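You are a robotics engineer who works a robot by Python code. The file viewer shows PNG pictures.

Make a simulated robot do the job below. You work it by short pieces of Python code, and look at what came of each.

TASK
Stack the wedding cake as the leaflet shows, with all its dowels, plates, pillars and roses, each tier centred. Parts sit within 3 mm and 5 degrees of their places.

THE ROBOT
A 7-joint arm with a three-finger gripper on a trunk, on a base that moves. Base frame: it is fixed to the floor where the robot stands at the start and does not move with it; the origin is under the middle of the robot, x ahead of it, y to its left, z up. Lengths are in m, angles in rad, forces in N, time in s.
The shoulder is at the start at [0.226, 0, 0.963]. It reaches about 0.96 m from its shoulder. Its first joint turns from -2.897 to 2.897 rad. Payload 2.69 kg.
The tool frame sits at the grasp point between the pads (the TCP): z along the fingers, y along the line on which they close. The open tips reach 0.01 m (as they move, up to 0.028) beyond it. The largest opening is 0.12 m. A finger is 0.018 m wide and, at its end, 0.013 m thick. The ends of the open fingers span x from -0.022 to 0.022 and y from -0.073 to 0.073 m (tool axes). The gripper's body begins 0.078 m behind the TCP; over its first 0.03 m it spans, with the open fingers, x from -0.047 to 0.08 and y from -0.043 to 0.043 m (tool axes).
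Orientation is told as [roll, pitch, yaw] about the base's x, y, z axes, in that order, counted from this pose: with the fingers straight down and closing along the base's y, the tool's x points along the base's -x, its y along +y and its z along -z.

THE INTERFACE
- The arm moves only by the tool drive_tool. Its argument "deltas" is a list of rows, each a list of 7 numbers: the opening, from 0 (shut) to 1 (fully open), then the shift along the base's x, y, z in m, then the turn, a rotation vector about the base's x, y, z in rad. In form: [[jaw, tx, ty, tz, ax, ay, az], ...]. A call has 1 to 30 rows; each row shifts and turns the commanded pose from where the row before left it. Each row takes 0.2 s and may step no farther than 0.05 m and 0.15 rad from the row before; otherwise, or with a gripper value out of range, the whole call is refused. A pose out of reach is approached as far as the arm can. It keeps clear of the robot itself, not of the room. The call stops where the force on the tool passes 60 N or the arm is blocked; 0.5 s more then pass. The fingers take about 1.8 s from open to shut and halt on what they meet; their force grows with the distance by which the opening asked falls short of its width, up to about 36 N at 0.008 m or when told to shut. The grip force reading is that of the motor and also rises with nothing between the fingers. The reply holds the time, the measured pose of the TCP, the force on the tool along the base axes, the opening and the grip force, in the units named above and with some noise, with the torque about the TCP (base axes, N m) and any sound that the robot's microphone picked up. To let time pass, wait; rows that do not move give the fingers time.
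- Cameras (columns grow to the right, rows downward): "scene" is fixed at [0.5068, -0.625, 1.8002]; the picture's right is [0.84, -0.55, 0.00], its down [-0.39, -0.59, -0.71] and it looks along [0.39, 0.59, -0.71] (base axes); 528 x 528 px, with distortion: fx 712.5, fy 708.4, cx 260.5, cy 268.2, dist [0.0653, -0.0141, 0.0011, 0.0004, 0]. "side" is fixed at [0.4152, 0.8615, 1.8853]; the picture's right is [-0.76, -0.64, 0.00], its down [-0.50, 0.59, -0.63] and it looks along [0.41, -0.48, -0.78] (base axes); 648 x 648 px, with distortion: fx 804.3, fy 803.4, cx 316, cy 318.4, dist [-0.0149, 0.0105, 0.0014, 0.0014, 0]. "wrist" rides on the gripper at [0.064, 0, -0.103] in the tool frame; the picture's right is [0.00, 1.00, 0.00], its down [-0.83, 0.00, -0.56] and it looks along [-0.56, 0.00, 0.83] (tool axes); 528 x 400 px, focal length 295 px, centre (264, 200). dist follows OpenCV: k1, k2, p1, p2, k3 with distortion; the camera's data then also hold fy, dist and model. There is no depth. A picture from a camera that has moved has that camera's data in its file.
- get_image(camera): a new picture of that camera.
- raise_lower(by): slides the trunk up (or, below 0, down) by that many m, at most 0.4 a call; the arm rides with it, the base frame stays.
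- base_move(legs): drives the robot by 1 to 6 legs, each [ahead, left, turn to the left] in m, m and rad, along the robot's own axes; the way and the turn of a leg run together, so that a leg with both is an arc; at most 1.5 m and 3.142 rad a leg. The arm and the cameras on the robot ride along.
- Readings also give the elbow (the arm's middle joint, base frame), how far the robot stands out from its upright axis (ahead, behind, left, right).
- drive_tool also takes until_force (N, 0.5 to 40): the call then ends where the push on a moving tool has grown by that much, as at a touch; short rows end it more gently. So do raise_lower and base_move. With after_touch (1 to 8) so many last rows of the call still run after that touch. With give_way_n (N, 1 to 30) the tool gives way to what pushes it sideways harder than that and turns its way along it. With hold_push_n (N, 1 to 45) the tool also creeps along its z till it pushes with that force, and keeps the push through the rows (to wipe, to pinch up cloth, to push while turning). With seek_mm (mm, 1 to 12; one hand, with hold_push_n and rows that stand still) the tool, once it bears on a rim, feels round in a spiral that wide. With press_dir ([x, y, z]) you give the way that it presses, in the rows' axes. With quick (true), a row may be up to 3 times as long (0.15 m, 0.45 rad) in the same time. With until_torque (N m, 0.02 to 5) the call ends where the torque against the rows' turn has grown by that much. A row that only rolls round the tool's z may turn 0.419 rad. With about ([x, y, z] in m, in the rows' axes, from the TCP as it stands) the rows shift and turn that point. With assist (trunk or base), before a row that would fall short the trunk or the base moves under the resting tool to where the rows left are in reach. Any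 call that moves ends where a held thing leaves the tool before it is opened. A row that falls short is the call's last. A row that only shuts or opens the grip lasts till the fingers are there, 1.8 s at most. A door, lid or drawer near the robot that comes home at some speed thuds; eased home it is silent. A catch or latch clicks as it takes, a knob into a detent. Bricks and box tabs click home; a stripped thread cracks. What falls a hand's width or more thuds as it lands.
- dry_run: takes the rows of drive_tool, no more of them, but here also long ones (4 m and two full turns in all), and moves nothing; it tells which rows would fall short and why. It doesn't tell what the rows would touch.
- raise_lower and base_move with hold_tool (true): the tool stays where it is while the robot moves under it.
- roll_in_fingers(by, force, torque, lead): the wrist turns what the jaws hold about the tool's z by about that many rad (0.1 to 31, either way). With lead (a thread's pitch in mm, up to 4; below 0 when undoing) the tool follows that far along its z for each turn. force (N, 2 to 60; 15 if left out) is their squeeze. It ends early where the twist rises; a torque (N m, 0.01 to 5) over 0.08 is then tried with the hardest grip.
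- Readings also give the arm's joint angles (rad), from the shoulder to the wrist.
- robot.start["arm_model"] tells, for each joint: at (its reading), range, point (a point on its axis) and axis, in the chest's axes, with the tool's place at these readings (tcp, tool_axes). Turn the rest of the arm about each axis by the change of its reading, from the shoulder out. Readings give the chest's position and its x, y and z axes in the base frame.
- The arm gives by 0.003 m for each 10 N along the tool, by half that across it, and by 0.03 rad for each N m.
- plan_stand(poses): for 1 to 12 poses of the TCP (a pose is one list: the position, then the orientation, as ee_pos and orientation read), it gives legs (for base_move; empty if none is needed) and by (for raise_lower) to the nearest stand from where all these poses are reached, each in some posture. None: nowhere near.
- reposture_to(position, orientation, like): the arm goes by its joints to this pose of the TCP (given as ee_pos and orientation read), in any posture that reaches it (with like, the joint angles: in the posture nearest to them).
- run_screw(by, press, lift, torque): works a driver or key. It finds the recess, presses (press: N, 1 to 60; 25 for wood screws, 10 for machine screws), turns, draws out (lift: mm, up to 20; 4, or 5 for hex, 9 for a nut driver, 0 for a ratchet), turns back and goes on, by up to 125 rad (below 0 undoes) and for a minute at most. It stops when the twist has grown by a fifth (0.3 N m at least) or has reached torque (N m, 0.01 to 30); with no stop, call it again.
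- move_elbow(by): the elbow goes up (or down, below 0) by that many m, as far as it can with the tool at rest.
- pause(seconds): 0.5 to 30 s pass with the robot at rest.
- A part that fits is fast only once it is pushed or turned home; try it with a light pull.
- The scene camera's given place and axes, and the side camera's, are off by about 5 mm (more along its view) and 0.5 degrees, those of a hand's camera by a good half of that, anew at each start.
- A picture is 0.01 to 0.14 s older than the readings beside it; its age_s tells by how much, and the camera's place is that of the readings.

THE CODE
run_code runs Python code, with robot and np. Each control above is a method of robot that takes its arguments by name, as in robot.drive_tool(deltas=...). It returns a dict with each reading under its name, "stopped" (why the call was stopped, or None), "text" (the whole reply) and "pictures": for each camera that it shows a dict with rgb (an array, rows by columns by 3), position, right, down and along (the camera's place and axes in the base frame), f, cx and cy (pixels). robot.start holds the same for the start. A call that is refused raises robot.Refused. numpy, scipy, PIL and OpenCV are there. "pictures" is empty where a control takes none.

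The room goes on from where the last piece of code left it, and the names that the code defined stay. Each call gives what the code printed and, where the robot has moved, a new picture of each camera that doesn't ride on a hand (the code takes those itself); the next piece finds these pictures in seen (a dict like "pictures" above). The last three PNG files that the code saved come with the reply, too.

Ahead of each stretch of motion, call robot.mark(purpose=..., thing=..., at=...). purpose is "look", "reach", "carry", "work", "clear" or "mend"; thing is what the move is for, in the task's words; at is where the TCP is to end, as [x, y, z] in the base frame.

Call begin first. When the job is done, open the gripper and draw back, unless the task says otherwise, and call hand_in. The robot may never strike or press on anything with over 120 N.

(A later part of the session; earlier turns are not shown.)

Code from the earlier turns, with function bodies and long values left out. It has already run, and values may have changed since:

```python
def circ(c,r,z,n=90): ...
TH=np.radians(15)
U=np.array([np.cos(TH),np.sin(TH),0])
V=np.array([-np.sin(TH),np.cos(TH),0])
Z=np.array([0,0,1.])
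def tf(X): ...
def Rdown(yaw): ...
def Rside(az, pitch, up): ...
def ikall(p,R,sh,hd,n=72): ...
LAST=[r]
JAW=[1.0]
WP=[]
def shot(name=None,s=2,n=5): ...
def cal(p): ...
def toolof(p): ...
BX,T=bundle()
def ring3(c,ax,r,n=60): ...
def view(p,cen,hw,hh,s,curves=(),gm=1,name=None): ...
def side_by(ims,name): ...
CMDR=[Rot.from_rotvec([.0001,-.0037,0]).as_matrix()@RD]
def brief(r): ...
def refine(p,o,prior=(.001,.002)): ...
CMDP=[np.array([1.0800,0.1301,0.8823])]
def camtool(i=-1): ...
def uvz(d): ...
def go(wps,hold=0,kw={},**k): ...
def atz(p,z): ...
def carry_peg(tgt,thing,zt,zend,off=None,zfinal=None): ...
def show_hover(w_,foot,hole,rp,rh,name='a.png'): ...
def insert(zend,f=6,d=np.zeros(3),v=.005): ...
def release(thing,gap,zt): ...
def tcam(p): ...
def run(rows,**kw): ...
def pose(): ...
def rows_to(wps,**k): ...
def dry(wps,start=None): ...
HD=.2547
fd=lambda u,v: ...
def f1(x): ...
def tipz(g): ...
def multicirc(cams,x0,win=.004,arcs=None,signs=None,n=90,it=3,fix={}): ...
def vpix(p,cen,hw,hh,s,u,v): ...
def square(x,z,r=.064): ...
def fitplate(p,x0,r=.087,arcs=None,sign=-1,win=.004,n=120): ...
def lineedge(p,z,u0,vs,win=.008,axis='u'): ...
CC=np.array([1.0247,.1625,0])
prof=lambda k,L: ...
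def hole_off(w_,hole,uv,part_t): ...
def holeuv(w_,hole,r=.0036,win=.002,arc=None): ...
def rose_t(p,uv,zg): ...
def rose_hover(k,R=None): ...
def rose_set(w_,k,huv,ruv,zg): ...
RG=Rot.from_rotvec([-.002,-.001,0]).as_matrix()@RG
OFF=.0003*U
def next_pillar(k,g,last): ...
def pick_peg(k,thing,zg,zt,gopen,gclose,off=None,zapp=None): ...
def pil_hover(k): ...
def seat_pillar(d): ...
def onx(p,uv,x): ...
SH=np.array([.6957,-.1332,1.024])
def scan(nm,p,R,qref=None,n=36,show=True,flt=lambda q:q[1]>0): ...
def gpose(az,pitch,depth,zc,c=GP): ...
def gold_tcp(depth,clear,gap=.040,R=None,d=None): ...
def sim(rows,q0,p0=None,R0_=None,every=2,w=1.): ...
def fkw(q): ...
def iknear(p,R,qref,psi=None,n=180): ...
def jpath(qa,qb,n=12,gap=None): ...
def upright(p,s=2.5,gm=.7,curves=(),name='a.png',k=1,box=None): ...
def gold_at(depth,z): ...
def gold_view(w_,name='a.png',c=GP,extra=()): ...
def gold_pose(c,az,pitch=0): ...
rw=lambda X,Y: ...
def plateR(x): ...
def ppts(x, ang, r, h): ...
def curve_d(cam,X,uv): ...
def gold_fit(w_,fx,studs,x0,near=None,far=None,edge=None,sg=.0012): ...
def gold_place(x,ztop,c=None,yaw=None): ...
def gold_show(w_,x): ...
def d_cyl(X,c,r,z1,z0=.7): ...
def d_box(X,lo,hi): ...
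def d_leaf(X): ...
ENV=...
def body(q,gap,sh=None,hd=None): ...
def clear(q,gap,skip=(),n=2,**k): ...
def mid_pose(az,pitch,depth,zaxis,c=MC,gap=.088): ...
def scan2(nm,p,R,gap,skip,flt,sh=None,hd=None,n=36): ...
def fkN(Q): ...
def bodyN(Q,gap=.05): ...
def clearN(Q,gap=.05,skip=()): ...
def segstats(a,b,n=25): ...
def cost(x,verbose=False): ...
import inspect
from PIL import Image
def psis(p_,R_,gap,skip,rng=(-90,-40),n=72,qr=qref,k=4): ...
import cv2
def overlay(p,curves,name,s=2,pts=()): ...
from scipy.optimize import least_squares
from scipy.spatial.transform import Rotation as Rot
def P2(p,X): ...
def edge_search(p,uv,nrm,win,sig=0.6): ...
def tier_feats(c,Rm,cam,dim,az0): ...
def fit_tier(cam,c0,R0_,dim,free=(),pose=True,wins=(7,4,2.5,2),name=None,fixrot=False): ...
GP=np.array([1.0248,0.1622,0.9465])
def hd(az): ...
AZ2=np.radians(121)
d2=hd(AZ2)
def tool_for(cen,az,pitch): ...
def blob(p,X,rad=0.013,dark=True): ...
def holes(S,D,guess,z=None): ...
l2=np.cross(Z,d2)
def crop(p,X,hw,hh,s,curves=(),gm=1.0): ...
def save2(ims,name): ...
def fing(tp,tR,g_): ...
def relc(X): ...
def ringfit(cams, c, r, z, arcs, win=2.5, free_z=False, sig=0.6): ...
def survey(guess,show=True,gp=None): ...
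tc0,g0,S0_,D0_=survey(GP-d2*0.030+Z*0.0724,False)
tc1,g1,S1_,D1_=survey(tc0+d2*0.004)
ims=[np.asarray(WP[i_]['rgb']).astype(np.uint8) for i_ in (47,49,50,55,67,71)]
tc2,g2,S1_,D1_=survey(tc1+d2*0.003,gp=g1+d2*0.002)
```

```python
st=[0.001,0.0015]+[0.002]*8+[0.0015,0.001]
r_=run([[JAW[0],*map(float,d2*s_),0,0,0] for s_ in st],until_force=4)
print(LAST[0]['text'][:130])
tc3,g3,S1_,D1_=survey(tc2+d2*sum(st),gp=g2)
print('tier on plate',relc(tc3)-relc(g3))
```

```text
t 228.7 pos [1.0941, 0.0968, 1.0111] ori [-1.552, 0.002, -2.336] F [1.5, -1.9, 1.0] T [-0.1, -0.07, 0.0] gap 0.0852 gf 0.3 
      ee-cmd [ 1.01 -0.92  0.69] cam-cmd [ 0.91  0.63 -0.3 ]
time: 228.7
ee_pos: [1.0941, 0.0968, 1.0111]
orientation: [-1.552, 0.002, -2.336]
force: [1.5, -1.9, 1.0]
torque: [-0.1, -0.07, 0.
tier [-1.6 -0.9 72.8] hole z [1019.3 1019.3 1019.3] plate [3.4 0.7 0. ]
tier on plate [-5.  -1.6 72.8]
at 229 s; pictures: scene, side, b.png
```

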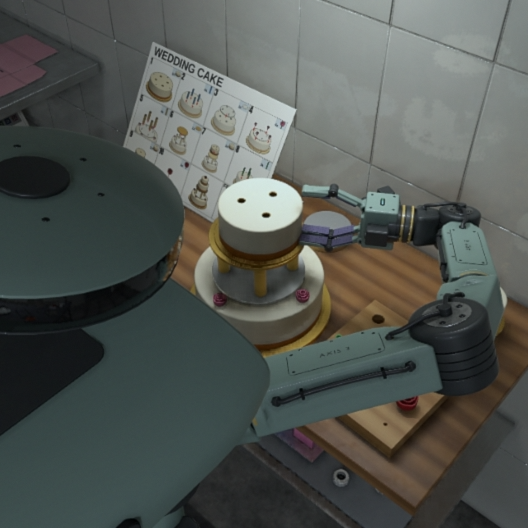

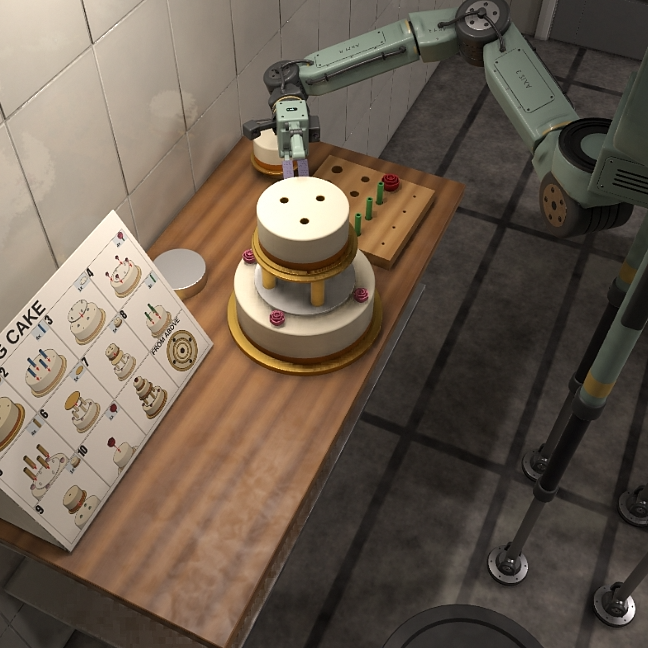

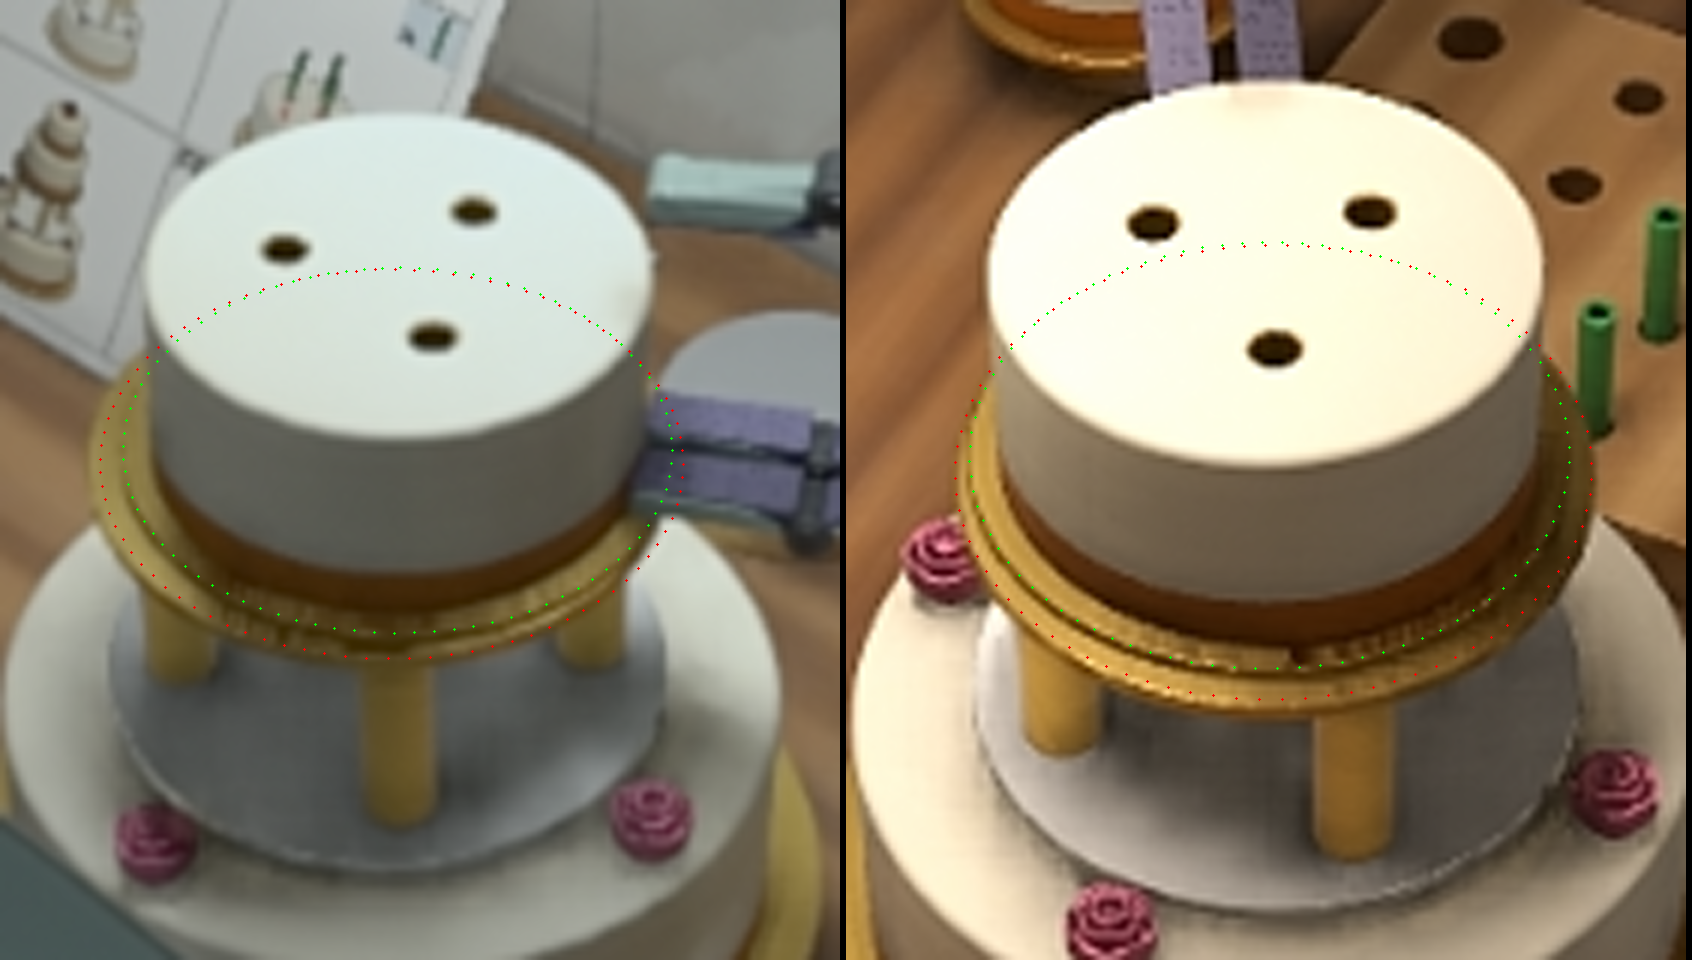

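```python
def shift_ring(pairs,c,r,z,arcs,win=4.5,guess=np.zeros(2)):
    # plan shift of a rim between two sets of pictures, by matching colour profiles across it
    A=[];B=[];W=[]
    for (p0,p1),ar in zip(pairs,arcs):
        i0=np.asarray(p0['f64'],float); i1=np.asarray(p1['f64'],float)
        a_=np.radians(np.concatenate([np.arange(lo,hi,3.) for lo,hi in ar])); E=np.cos(a_)[:,None]*U+np.sin(a_)[:,None]*V
        X=np.array([c[0],c[1],z])+r*E
        uv=P2(p0,X); tg=P2(p0,X+1e-4*np.cross(Z,E))-uv; tg/=np.linalg.norm(tg,axis=1)[:,None]; nr=np.c_[tg[:,1],-tg[:,0]]
        J=np.stack([((P2(p0,X+1e-3*ax)-uv)*nr).sum(1) for ax in (d2,l2)],1)
        o0,s0=edge_search(p0,uv,nr,2.0); o1,s1=edge_search(p1,o0+nr*(J@guess)[:,None],nr,1.5)
        ok=(s0>6)&(s1>6); A.append(J[ok]); B.append(((o1-o0)*nr).sum(1)[ok])
    A=np.vstack(A);B=np.concatenate(B)
    so=least_squares(lambda y:A@y-B,guess,loss='cauchy',f_scale=0.2)
    return so.x.round(2),len(B),np.median(abs(so.fun)).round(2)
print('gold',shift_ring([(S0_,S1_),(D0_,D1_)],GP,0.0866,0.9465,[[(95,165)],[(35,65),(170,205)]],guess=np.array([4.,0])))
print('white',shift_ring([(S0_,S1_),(D0_,D1_)],CC,0.0905,0.857,[[(125,170),(255,320)],[(20,200)]],guess=np.array([0.5,0])))
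cv_=[circ(CC,0.0905,0.857,90),circ(GP,0.0866,0.9465,90)]
save2([crop(S0_,CC*np.array([1,1,1]) if len(CC)==3 else np.r_[CC,0.9],65,65,7,cv_,0.8),crop(S1_,CC if len(CC)==3 else np.r_[CC,0.9],65,65,7,cv_,0.8)],'/tmp/a.png')
save2([crop(D0_,CC if len(CC)==3 else np.r_[CC,0.9],65,65,7,cv_),crop(D1_,CC if len(CC)==3 else np.r_[CC,0.9],65,65,7,cv_)],'/tmp/b.png')
print(CC)
```

```text
gold (array([3.53, 0.06]), 46, np.float64(0.18))
white (array([0.69, 0.14]), 70, np.float64(0.26))
[1.0247 0.1625 0.    ]
at 229 s; pictures: a.png, b.png
```

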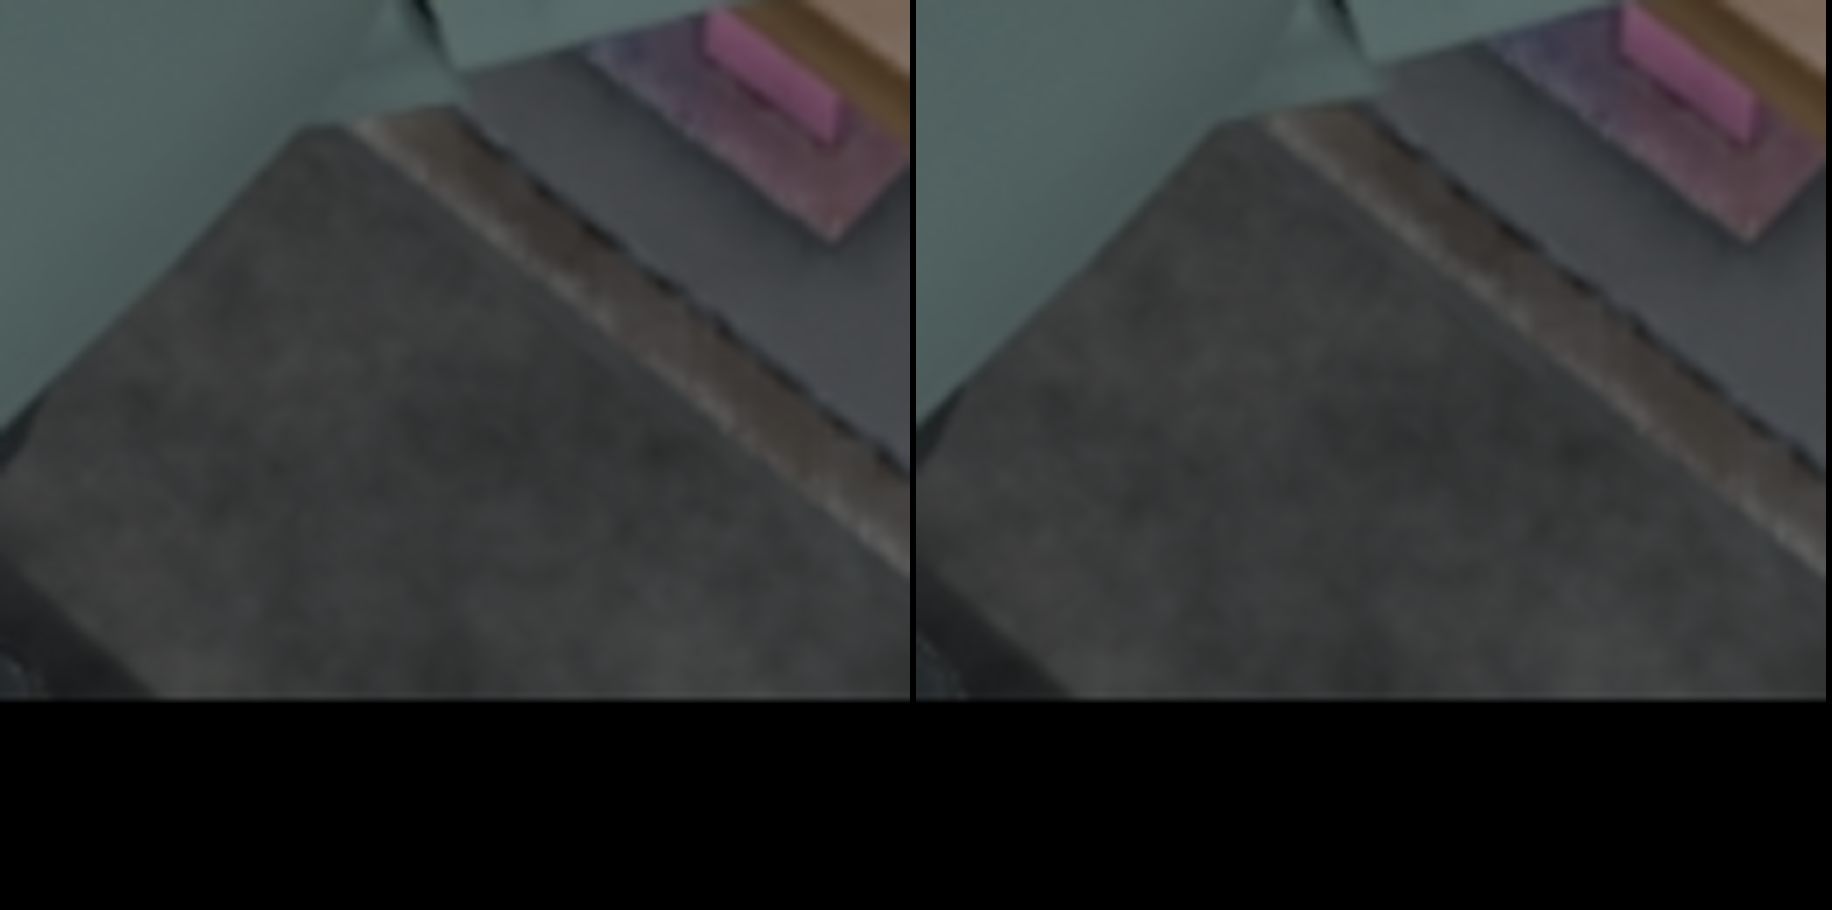

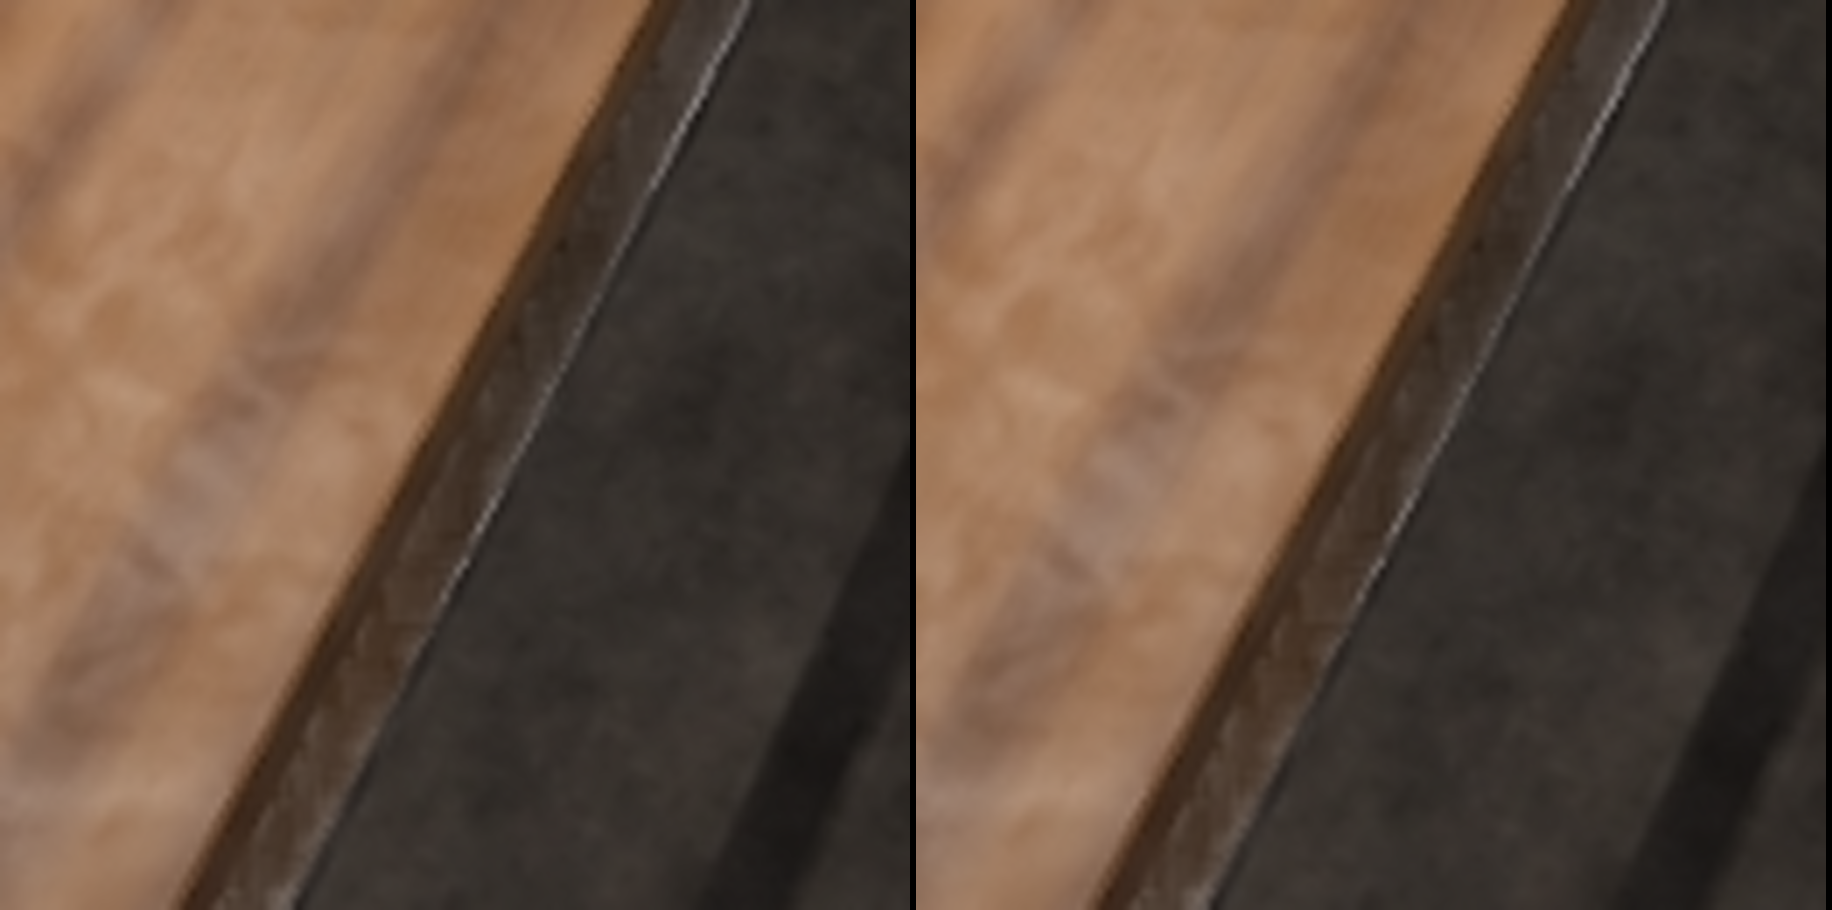

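```python
dv=d2*0.0048+l2*0.0014
r_=run([[JAW[0],*map(float,dv*s_),0,0,0] for s_ in (0.15,0.25,0.25,0.2,0.15)]+[[JAW[0],0,0,0,0,0,0]]*1,until_force=4)
tc4,g4,S1_,D1_=survey(tc3+dv,gp=g2)
print('gold',shift_ring([(S0_,S1_),(D0_,D1_)],GP,0.0866,0.9465,[[(95,165)],[(35,65),(170,205)]],guess=np.array([4.,0])))
print('white',shift_ring([(S0_,S1_),(D0_,D1_)],CC,0.0905,0.857,[[(125,170),(255,320)],[(20,200)]],guess=np.array([0.5,0])))
```

```text
t 230.1 pos [1.0899, 0.0991, 1.0096] ori [-1.552, 0.002, -2.337] F [1.1, -0.9, -0.1] T [-0.05, -0.07, -0.01] gap 0.0852 gf 0.7 
      ee-cmd [ 0.59 -0.81 -1.  ] cam-cmd [ 0.76  0.18 -0.21]
tier [ 3.4 -0.6 72.8] hole z [1019.4 1019.3 1019.3] plate [ 4.9  0.6 -0. ]
gold (array([4.14, 0.11]), 40, np.float64(0.24))
white (array([0.82, 0.23]), 66, np.float64(0.27))
at 230 s; pictures: scene, side, b.png
```

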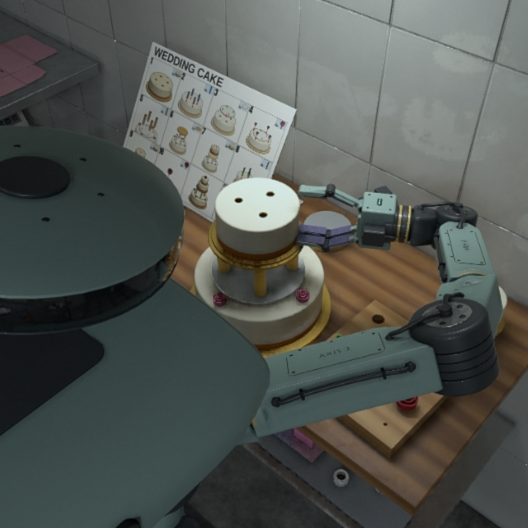

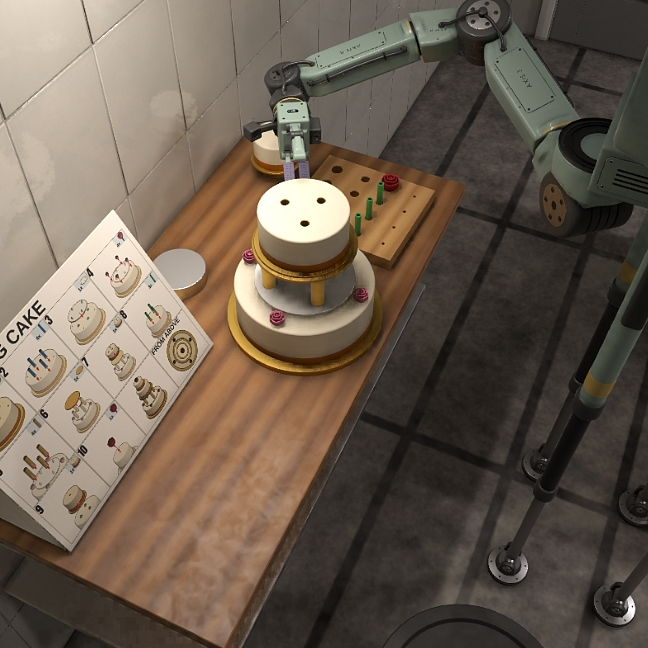

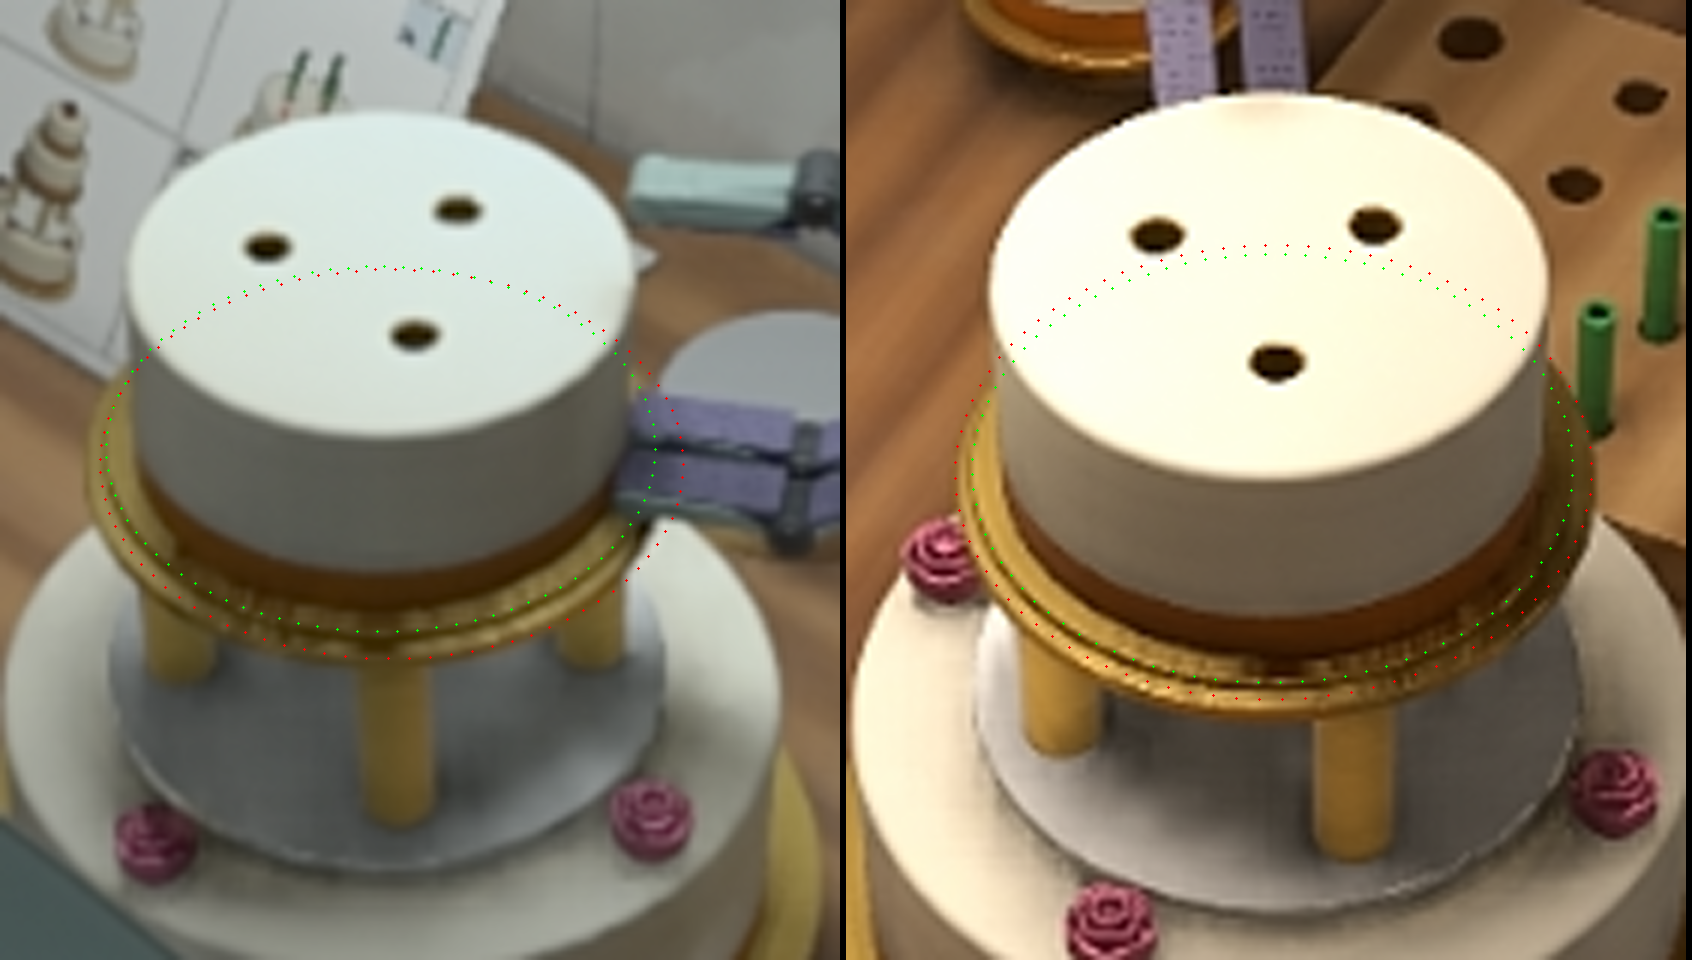

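```python
robot.mark(purpose='clear',thing='middle tier',at=[float(x) for x in CMDP[0]-d2*0.012])
r_=run([[JAW[0],*map(float,-d2*s_),0,0,0] for s_ in (0.001,0.001,0.0015,0.0015,0.003,0.004)])
tc5,g5,S1_,D1_=survey(tc4-d2*0.003,gp=GP+d2*0.001)
print('gold',shift_ring([(S0_,S1_),(D0_,D1_)],GP,0.0866,0.9465,[[(95,165)],[(35,65),(170,205)]],guess=np.array([1.,0])))
print('white',shift_ring([(S0_,S1_),(D0_,D1_)],CC,0.0905,0.857,[[(125,170),(255,320)],[(20,200)]],guess=np.array([0.5,0])))
w_=shot('/tmp/a.png',s=3)
```

```text
t 231.7 pos [1.0964, 0.093, 1.0104] ori [-1.554, 0.002, -2.336] F [0.4, -0.4, -0.1] T [-0.04, 0.03, 0.01] gap 0.0852 gf 0.0 
      ee-cmd [-1.32  2.17  0.24] cam-cmd [-0.89  1.08 -0.49]
tier [ 0.6 -0.8 72.5] hole z [1018.9 1019.1 1018.9] plate [ 1.7  0.4 -0. ]
gold (array([ 1.56, -0.23]), 36, np.float64(0.23))
white (array([0.62, 0.02]), 74, np.float64(0.23))
at 232 s; pictures: scene, side, b.png, a.png
```

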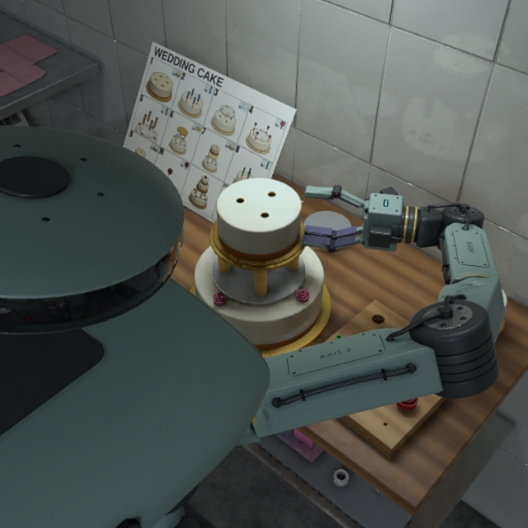

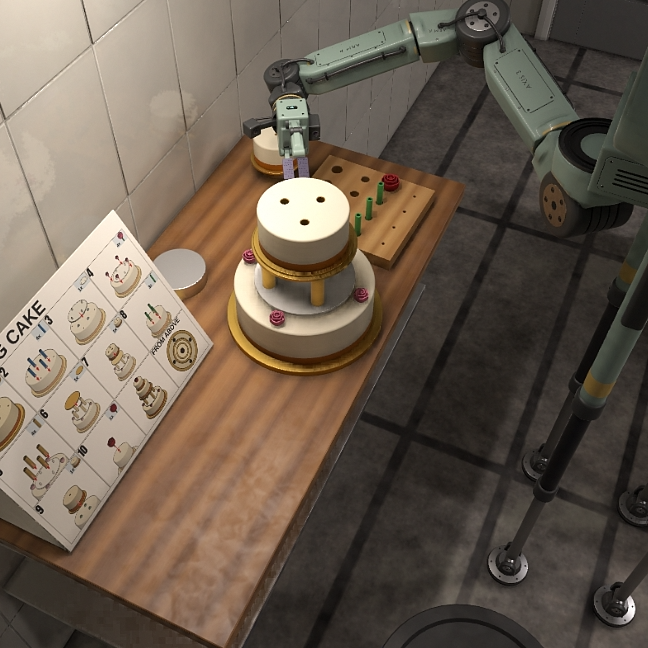

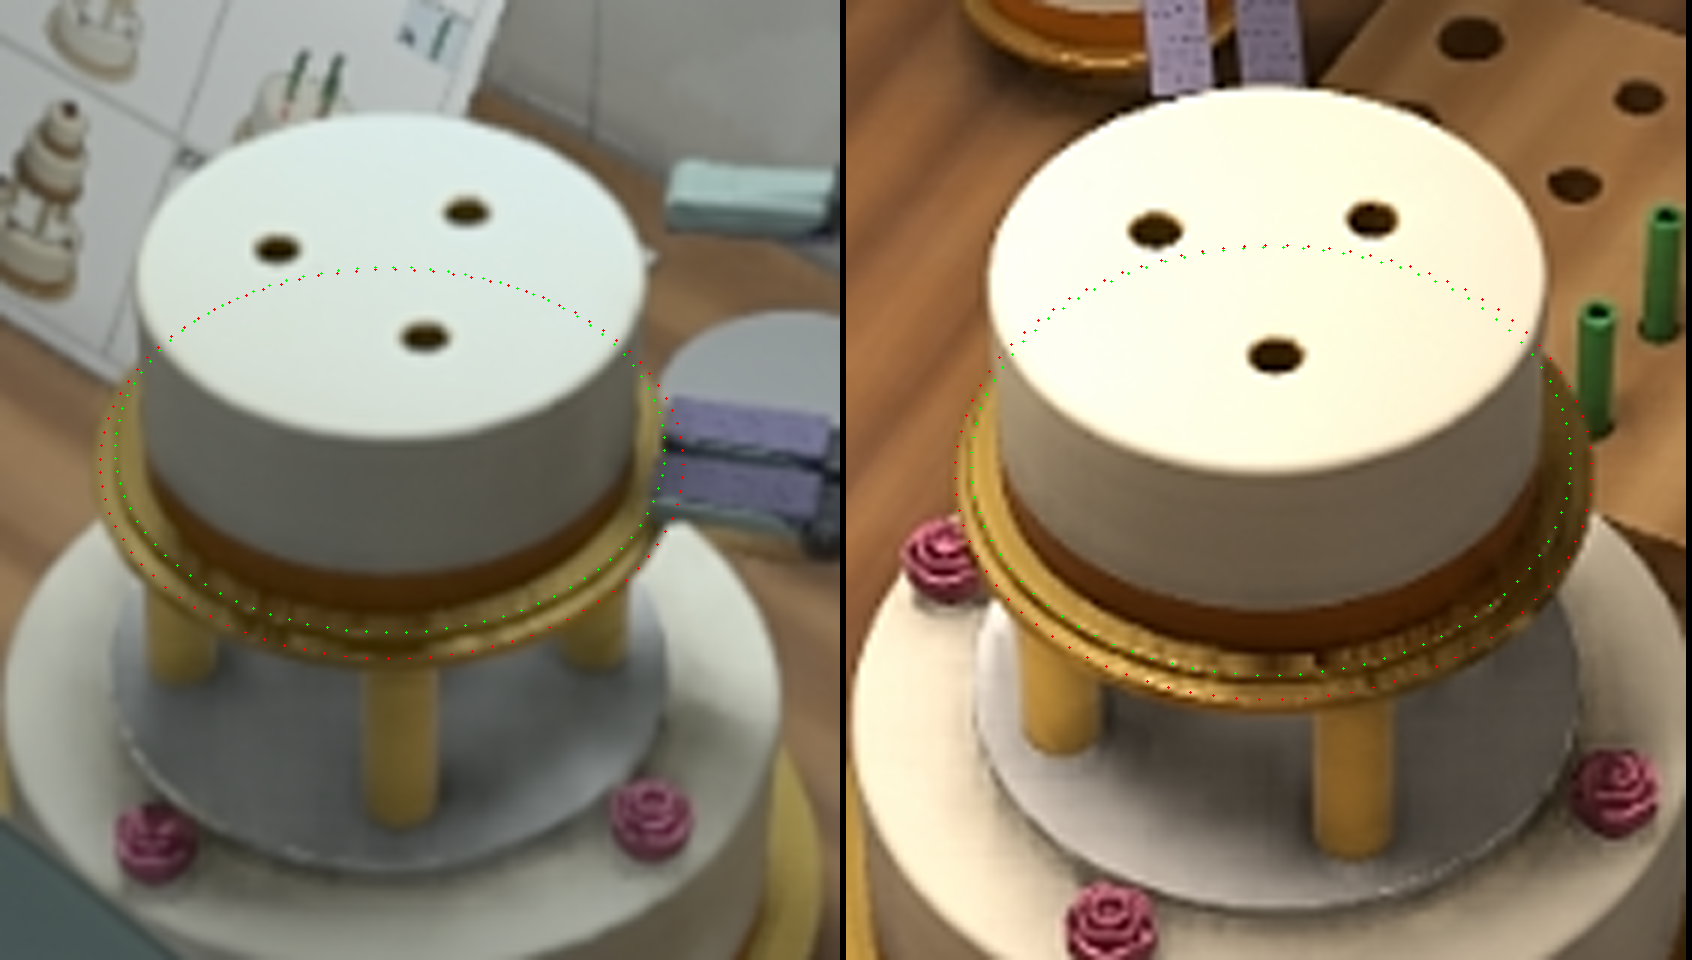

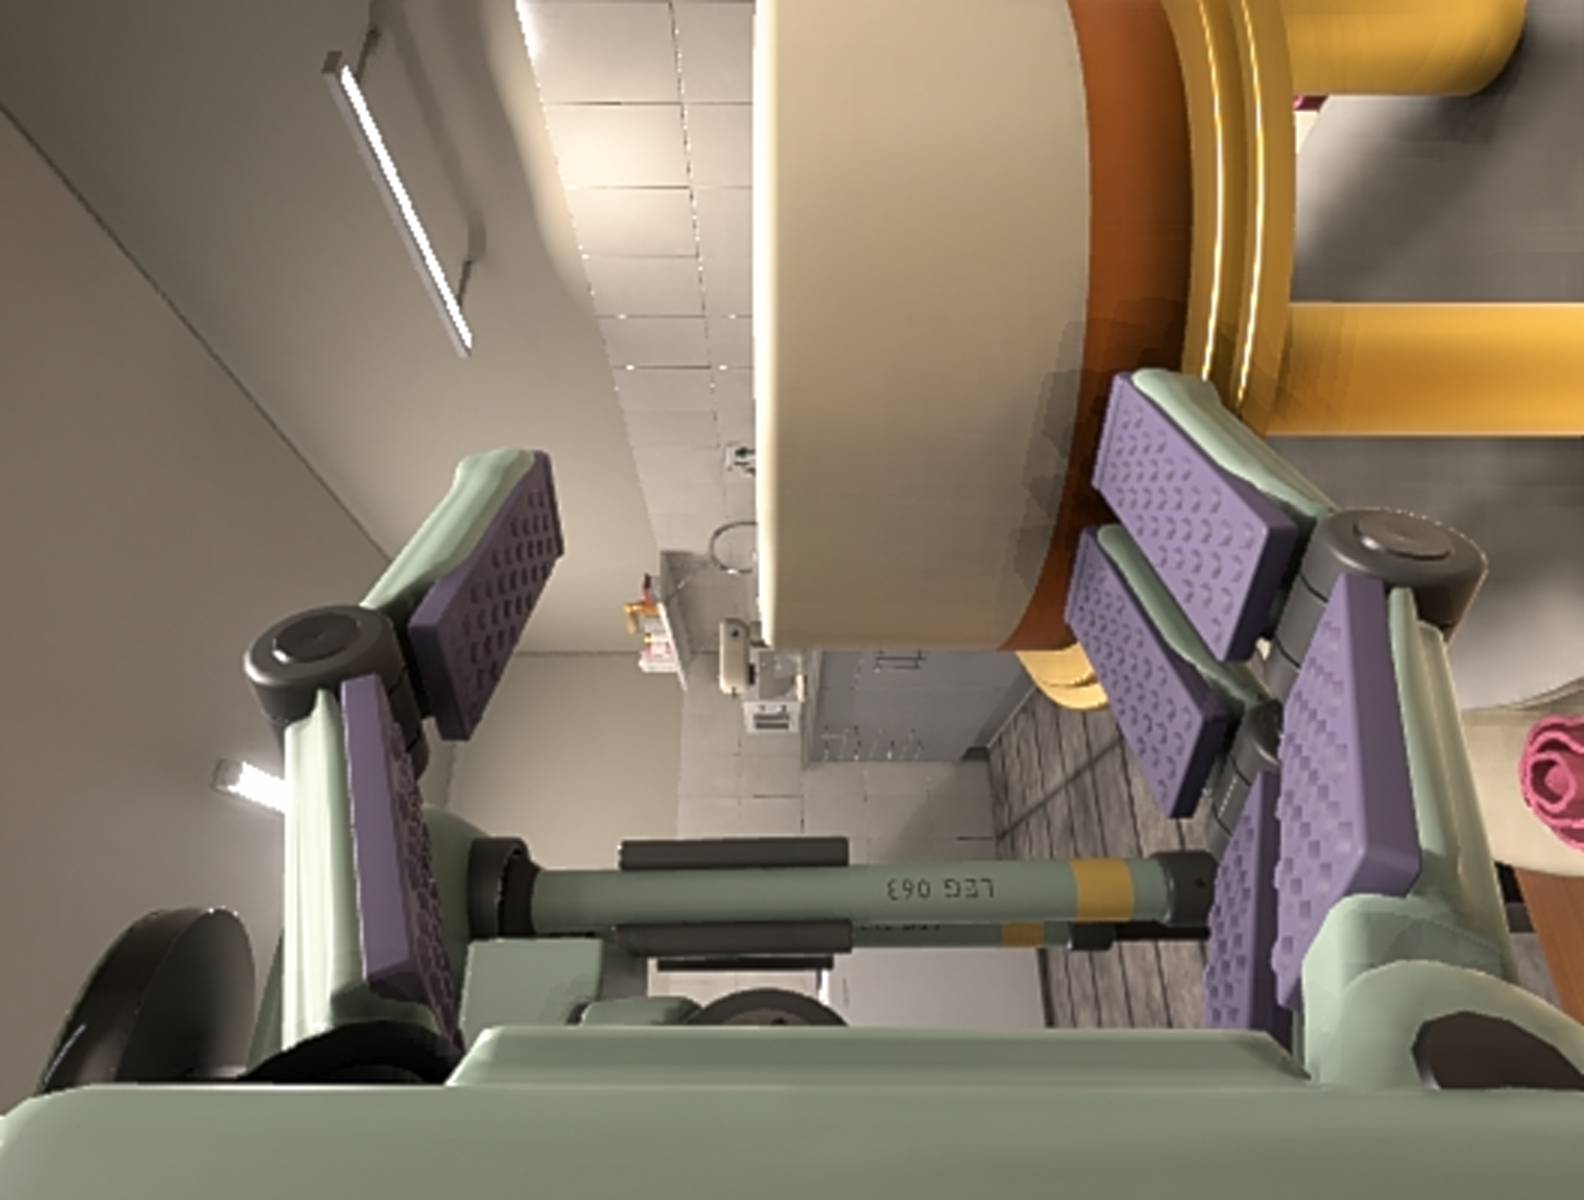

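```python
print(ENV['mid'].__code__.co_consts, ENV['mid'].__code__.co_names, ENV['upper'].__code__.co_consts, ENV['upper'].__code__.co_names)
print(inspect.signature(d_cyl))
print(RG, OFF)
def Rtilt(yaw,tilt,taz):
    # top-down hand with that yaw (world), fingers leaning by tilt toward table azimuth taz
    ax=np.cross(-Z,hd(taz)); return Rot.from_rotvec(ax*tilt).as_matrix()@Rdown(yaw)
def bestik(p_,R_,side=-1,n=72):
    so=[s_ for s_ in ikall(p_,R_,SH,HD,n) if s_[3]*side>0 and abs(s_[3])<np.radians(120)]
    return max(so,key=lambda s_:s_[0]) if so else None
Cz=np.array([CC[0],CC[1],0])
for tl in (0,10,20,30,45):
    for z_ in (1.04,1.06,1.08,1.10,1.12,1.14,1.16):
        b_=bestik(Cz+Z*z_,Rtilt(TH,np.radians(tl),np.radians(60)))
        print(tl,z_,None if b_ is None else ('m%.2f'%b_[0],b_[1].round(2),round(np.degrees(b_[3]))))
```

```text
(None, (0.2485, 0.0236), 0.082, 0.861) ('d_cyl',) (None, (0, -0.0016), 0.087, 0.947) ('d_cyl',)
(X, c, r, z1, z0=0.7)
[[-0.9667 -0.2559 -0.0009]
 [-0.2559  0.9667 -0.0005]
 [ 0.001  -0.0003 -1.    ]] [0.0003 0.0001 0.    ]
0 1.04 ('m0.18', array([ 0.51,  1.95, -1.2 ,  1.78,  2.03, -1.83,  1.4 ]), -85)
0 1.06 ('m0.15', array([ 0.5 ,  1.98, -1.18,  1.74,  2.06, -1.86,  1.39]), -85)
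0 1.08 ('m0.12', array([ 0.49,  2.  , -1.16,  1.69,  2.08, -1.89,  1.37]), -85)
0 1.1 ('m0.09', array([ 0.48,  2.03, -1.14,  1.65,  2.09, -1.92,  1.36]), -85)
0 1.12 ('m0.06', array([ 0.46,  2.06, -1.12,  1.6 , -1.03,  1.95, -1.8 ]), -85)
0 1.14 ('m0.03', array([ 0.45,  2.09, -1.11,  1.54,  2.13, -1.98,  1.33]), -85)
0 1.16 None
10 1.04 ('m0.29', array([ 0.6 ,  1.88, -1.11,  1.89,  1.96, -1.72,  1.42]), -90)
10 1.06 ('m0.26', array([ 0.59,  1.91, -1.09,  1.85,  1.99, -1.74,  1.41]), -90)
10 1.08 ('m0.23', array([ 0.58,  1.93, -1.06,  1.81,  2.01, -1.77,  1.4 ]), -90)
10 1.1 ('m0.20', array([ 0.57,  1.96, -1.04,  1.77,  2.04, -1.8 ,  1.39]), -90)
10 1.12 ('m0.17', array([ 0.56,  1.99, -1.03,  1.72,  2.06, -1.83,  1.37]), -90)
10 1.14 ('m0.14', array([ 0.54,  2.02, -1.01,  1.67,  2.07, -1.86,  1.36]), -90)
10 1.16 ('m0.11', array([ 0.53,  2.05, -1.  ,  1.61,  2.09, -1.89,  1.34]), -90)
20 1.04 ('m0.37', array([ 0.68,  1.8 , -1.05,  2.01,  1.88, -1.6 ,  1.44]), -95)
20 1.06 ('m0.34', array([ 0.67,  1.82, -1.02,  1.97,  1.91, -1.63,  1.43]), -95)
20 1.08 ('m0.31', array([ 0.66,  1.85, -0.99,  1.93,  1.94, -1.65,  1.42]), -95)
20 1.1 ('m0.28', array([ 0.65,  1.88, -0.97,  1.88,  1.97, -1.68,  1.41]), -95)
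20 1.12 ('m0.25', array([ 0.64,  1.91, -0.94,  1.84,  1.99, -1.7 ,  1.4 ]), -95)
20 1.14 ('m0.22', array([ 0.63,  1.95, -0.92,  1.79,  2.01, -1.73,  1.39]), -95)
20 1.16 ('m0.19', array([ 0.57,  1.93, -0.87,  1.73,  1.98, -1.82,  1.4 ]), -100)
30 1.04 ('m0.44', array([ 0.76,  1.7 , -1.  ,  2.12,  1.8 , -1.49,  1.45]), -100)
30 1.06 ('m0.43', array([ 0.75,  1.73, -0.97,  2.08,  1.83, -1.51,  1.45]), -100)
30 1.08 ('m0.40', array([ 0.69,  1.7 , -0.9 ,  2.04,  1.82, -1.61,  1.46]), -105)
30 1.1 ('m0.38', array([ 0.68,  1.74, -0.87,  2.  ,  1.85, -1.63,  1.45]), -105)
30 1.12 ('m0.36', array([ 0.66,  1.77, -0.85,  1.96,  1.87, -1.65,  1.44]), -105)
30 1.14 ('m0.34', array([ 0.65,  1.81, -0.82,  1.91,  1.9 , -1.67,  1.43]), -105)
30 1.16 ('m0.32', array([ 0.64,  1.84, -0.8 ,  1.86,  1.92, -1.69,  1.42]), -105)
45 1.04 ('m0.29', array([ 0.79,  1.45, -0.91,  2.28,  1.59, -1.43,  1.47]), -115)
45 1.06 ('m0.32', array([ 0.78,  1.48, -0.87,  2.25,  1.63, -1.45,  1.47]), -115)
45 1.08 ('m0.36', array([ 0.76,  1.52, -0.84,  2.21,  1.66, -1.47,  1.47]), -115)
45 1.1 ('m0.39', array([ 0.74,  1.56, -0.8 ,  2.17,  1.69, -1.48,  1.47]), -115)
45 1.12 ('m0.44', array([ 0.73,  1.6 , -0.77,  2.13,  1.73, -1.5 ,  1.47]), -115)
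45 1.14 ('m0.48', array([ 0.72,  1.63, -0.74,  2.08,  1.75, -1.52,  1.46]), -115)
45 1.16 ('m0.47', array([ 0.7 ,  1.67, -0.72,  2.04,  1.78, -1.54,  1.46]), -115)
at 232 s; pictures: none, as the robot has not moved
```

```python
ENV['mid']=lambda X:d_cyl(X,(0.2485,0.0236),0.05,0.79)
ENV['upper']=lambda X:d_cyl(X,(0,-0.0016),0.088,1.02)
RT=Rside(AZ2,np.pi/2,-1); print(RT, np.abs(RT-Rdown(np.radians(-134))).max())
def check(rows,q0=None,gap=0.03,skip=(),every=3):
    q_=np.array(LAST[0]['joint angles']) if q0 is None else q0
    p_=CMDP[0].copy(); R_=CMDR[0].copy(); out=[]
    for i_,r__ in enumerate(rows):
        p_=p_+np.array(r__[1:4]); R_=Rot.from_rotvec(r__[4:7]).as_matrix()@R_
        so=ikall(p_,R_,SH,HD,120)
        if not so: print(i_,'NO IK'); continue
        m_,q_,el_,ps_=min(so,key=lambda s_:np.sum((s_[1]-q_)**2)+0.3*max(0,0.25-s_[0])**2*10)
        if i_%every==0 or i_==len(rows)-1: print(i_,tf(p_).round(3)[0],q_.round(2),'m%.2f'%m_,round(np.degrees(ps_)),clear(q_,r__[0]*0.12,skip=skip,n=2))
    return q_
g0_=T['grn0']
pa=CMDP[0]-d2*0.035
wps=[(pa,Rside(AZ2,np.radians(12),-1),0.075),(atz(g0_,0.93)+U*0.02,Rside(AZ2,np.radians(70),-1),0.04),(atz(g0_,0.89),RT,0.028),(atz(g0_,0.875),RT,0.028)]
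rows_=rows_to(wps,v=0.035,w=0.12)
print(len(rows_)); qn=check(rows_,every=2)
print(robot.dry_run(deltas=[list(map(float,x)) for x in rows_])['text'])
```

```text
[[ 0.6947  0.7193 -0.    ]
 [ 0.7193 -0.6947  0.    ]
 [ 0.      0.     -1.    ]] 1.1102230246251565e-16
17
0 [ 0.054 -0.092  1.01 ] [ 0.84  1.88 -1.93  1.49  0.31  1.57 -0.32] m0.29 -63 [(-0.001, 'upper', 'finger'), (0.08, 'cake', 'finger')]
2 [ 0.068 -0.116  1.009] [ 0.85  1.91 -1.9   1.42  0.19  1.6  -0.27] m0.25 -63 [(0.026, 'upper', 'finger'), (0.083, 'cake', 'finger')]
4 [ 0.056 -0.136  0.993] [ 0.92  1.97 -1.85  1.49  0.    1.55 -0.24] m0.19 -63 [(0.015, 'upper', 'finger'), (0.07, 'cake', 'finger')]
6 [ 0.042 -0.155  0.975] [ 1.    1.99 -1.74  1.6  -0.23  1.49 -0.15] m0.18 -66 [(0.023, 'upper', 'finger'), (0.064, 'cake', 'finger')]
8 [ 0.027 -0.173  0.957] [ 1.08  1.99 -1.64  1.73 -0.46  1.44 -0.04] m0.17 -69 [(0.039, 'upper', 'finger'), (0.067, 'cake', 'finger')]
10 [ 0.013 -0.192  0.94 ] [ 1.15  1.98 -1.54  1.87 -0.7   1.42  0.1 ] m0.19 -72 [(0.06, 'upper', 'finger'), (0.063, 'green', 'finger')]
12 [-0.001 -0.202  0.918] [ 1.18  1.98 -1.49  2.02 -0.93  1.4   0.25] m0.18 -72 [(0.046, 'green', 'finger'), (0.05, 'cake', 'finger')]
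14 [-0.013 -0.202  0.893] [ 1.16  1.97 -1.47  2.17 -1.15  1.41  0.45] m0.20 -72 [(0.027, 'green', 'finger'), (0.051, 'cake', 'finger')]
16 [-0.015 -0.202  0.875] [ 1.14  1.95 -1.5   2.2  -1.22  1.4   0.5 ] m0.22 -72 [(0.009, 'green', 'finger'), (0.051, 'upper', 'body')]
every row is in reach
at 232 s; pictures: scene, side
```

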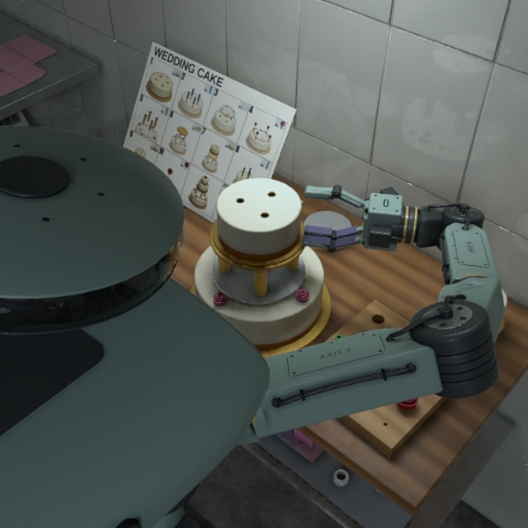

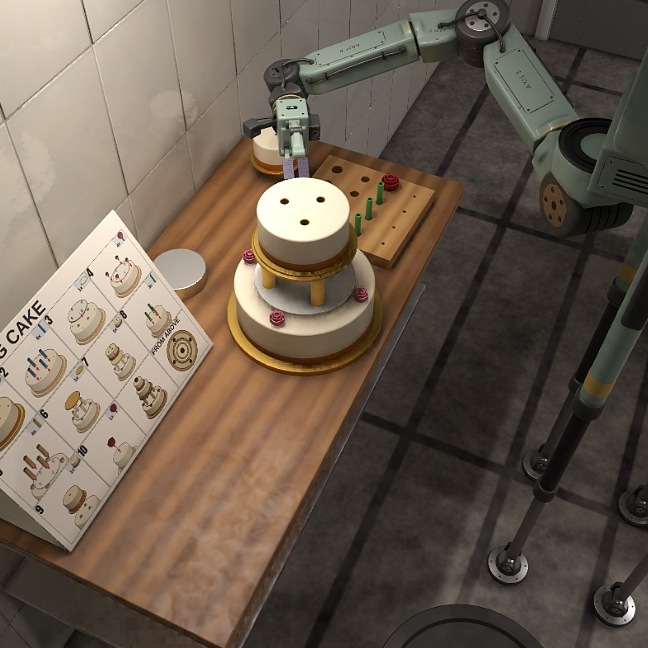

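```python
robot.mark(purpose='reach',thing='green dowel',at=[float(g0_[0]),float(g0_[1]),0.846])
pa=CMDP[0]-d2*0.05
wps=[(pa,Rside(AZ2,np.radians(12),-1),0.075),(atz(g0_,0.93)+U*0.02,Rside(AZ2,np.radians(72),-1),0.04),(atz(g0_,0.895),RT,0.028),(atz(g0_,0.875),RT,0.028)]
r_=go(wps,v=0.035,w=0.12)
print(LAST[0]['joint angles'],LAST[0]['elbow'])
w_=shot()
wc=cal(w_)
cv_=[np.vstack([circ(T['grn%d'%i_],0.006,0.836,24) for i_ in range(3)]),np.vstack([circ(T['grn%d'%i_],0.007,0.786,24) for i_ in range(3)]),circ(T['red'],0.019,0.81,40)]
overlay(wc,cv_,'/tmp/a.png',s=3)
```

```text
t 235.6 pos [1.0599, -0.0352, 0.8745] ori [0.0, 0.001, -2.343] F [-0.3, -0.3, 0.2] T [-0.01, 0.01, 0.01] gap 0.0282 gf 0.1 
      ee-cmd [-1.75  0.42 -0.5 ] cam-cmd [-0.73  0.62 -1.44]
[1.133, 1.861, -1.466, 2.204, -1.274, 1.484, 0.531] [0.9435, -0.3751, 1.1308]
at 236 s; pictures: scene, side, a.png
```

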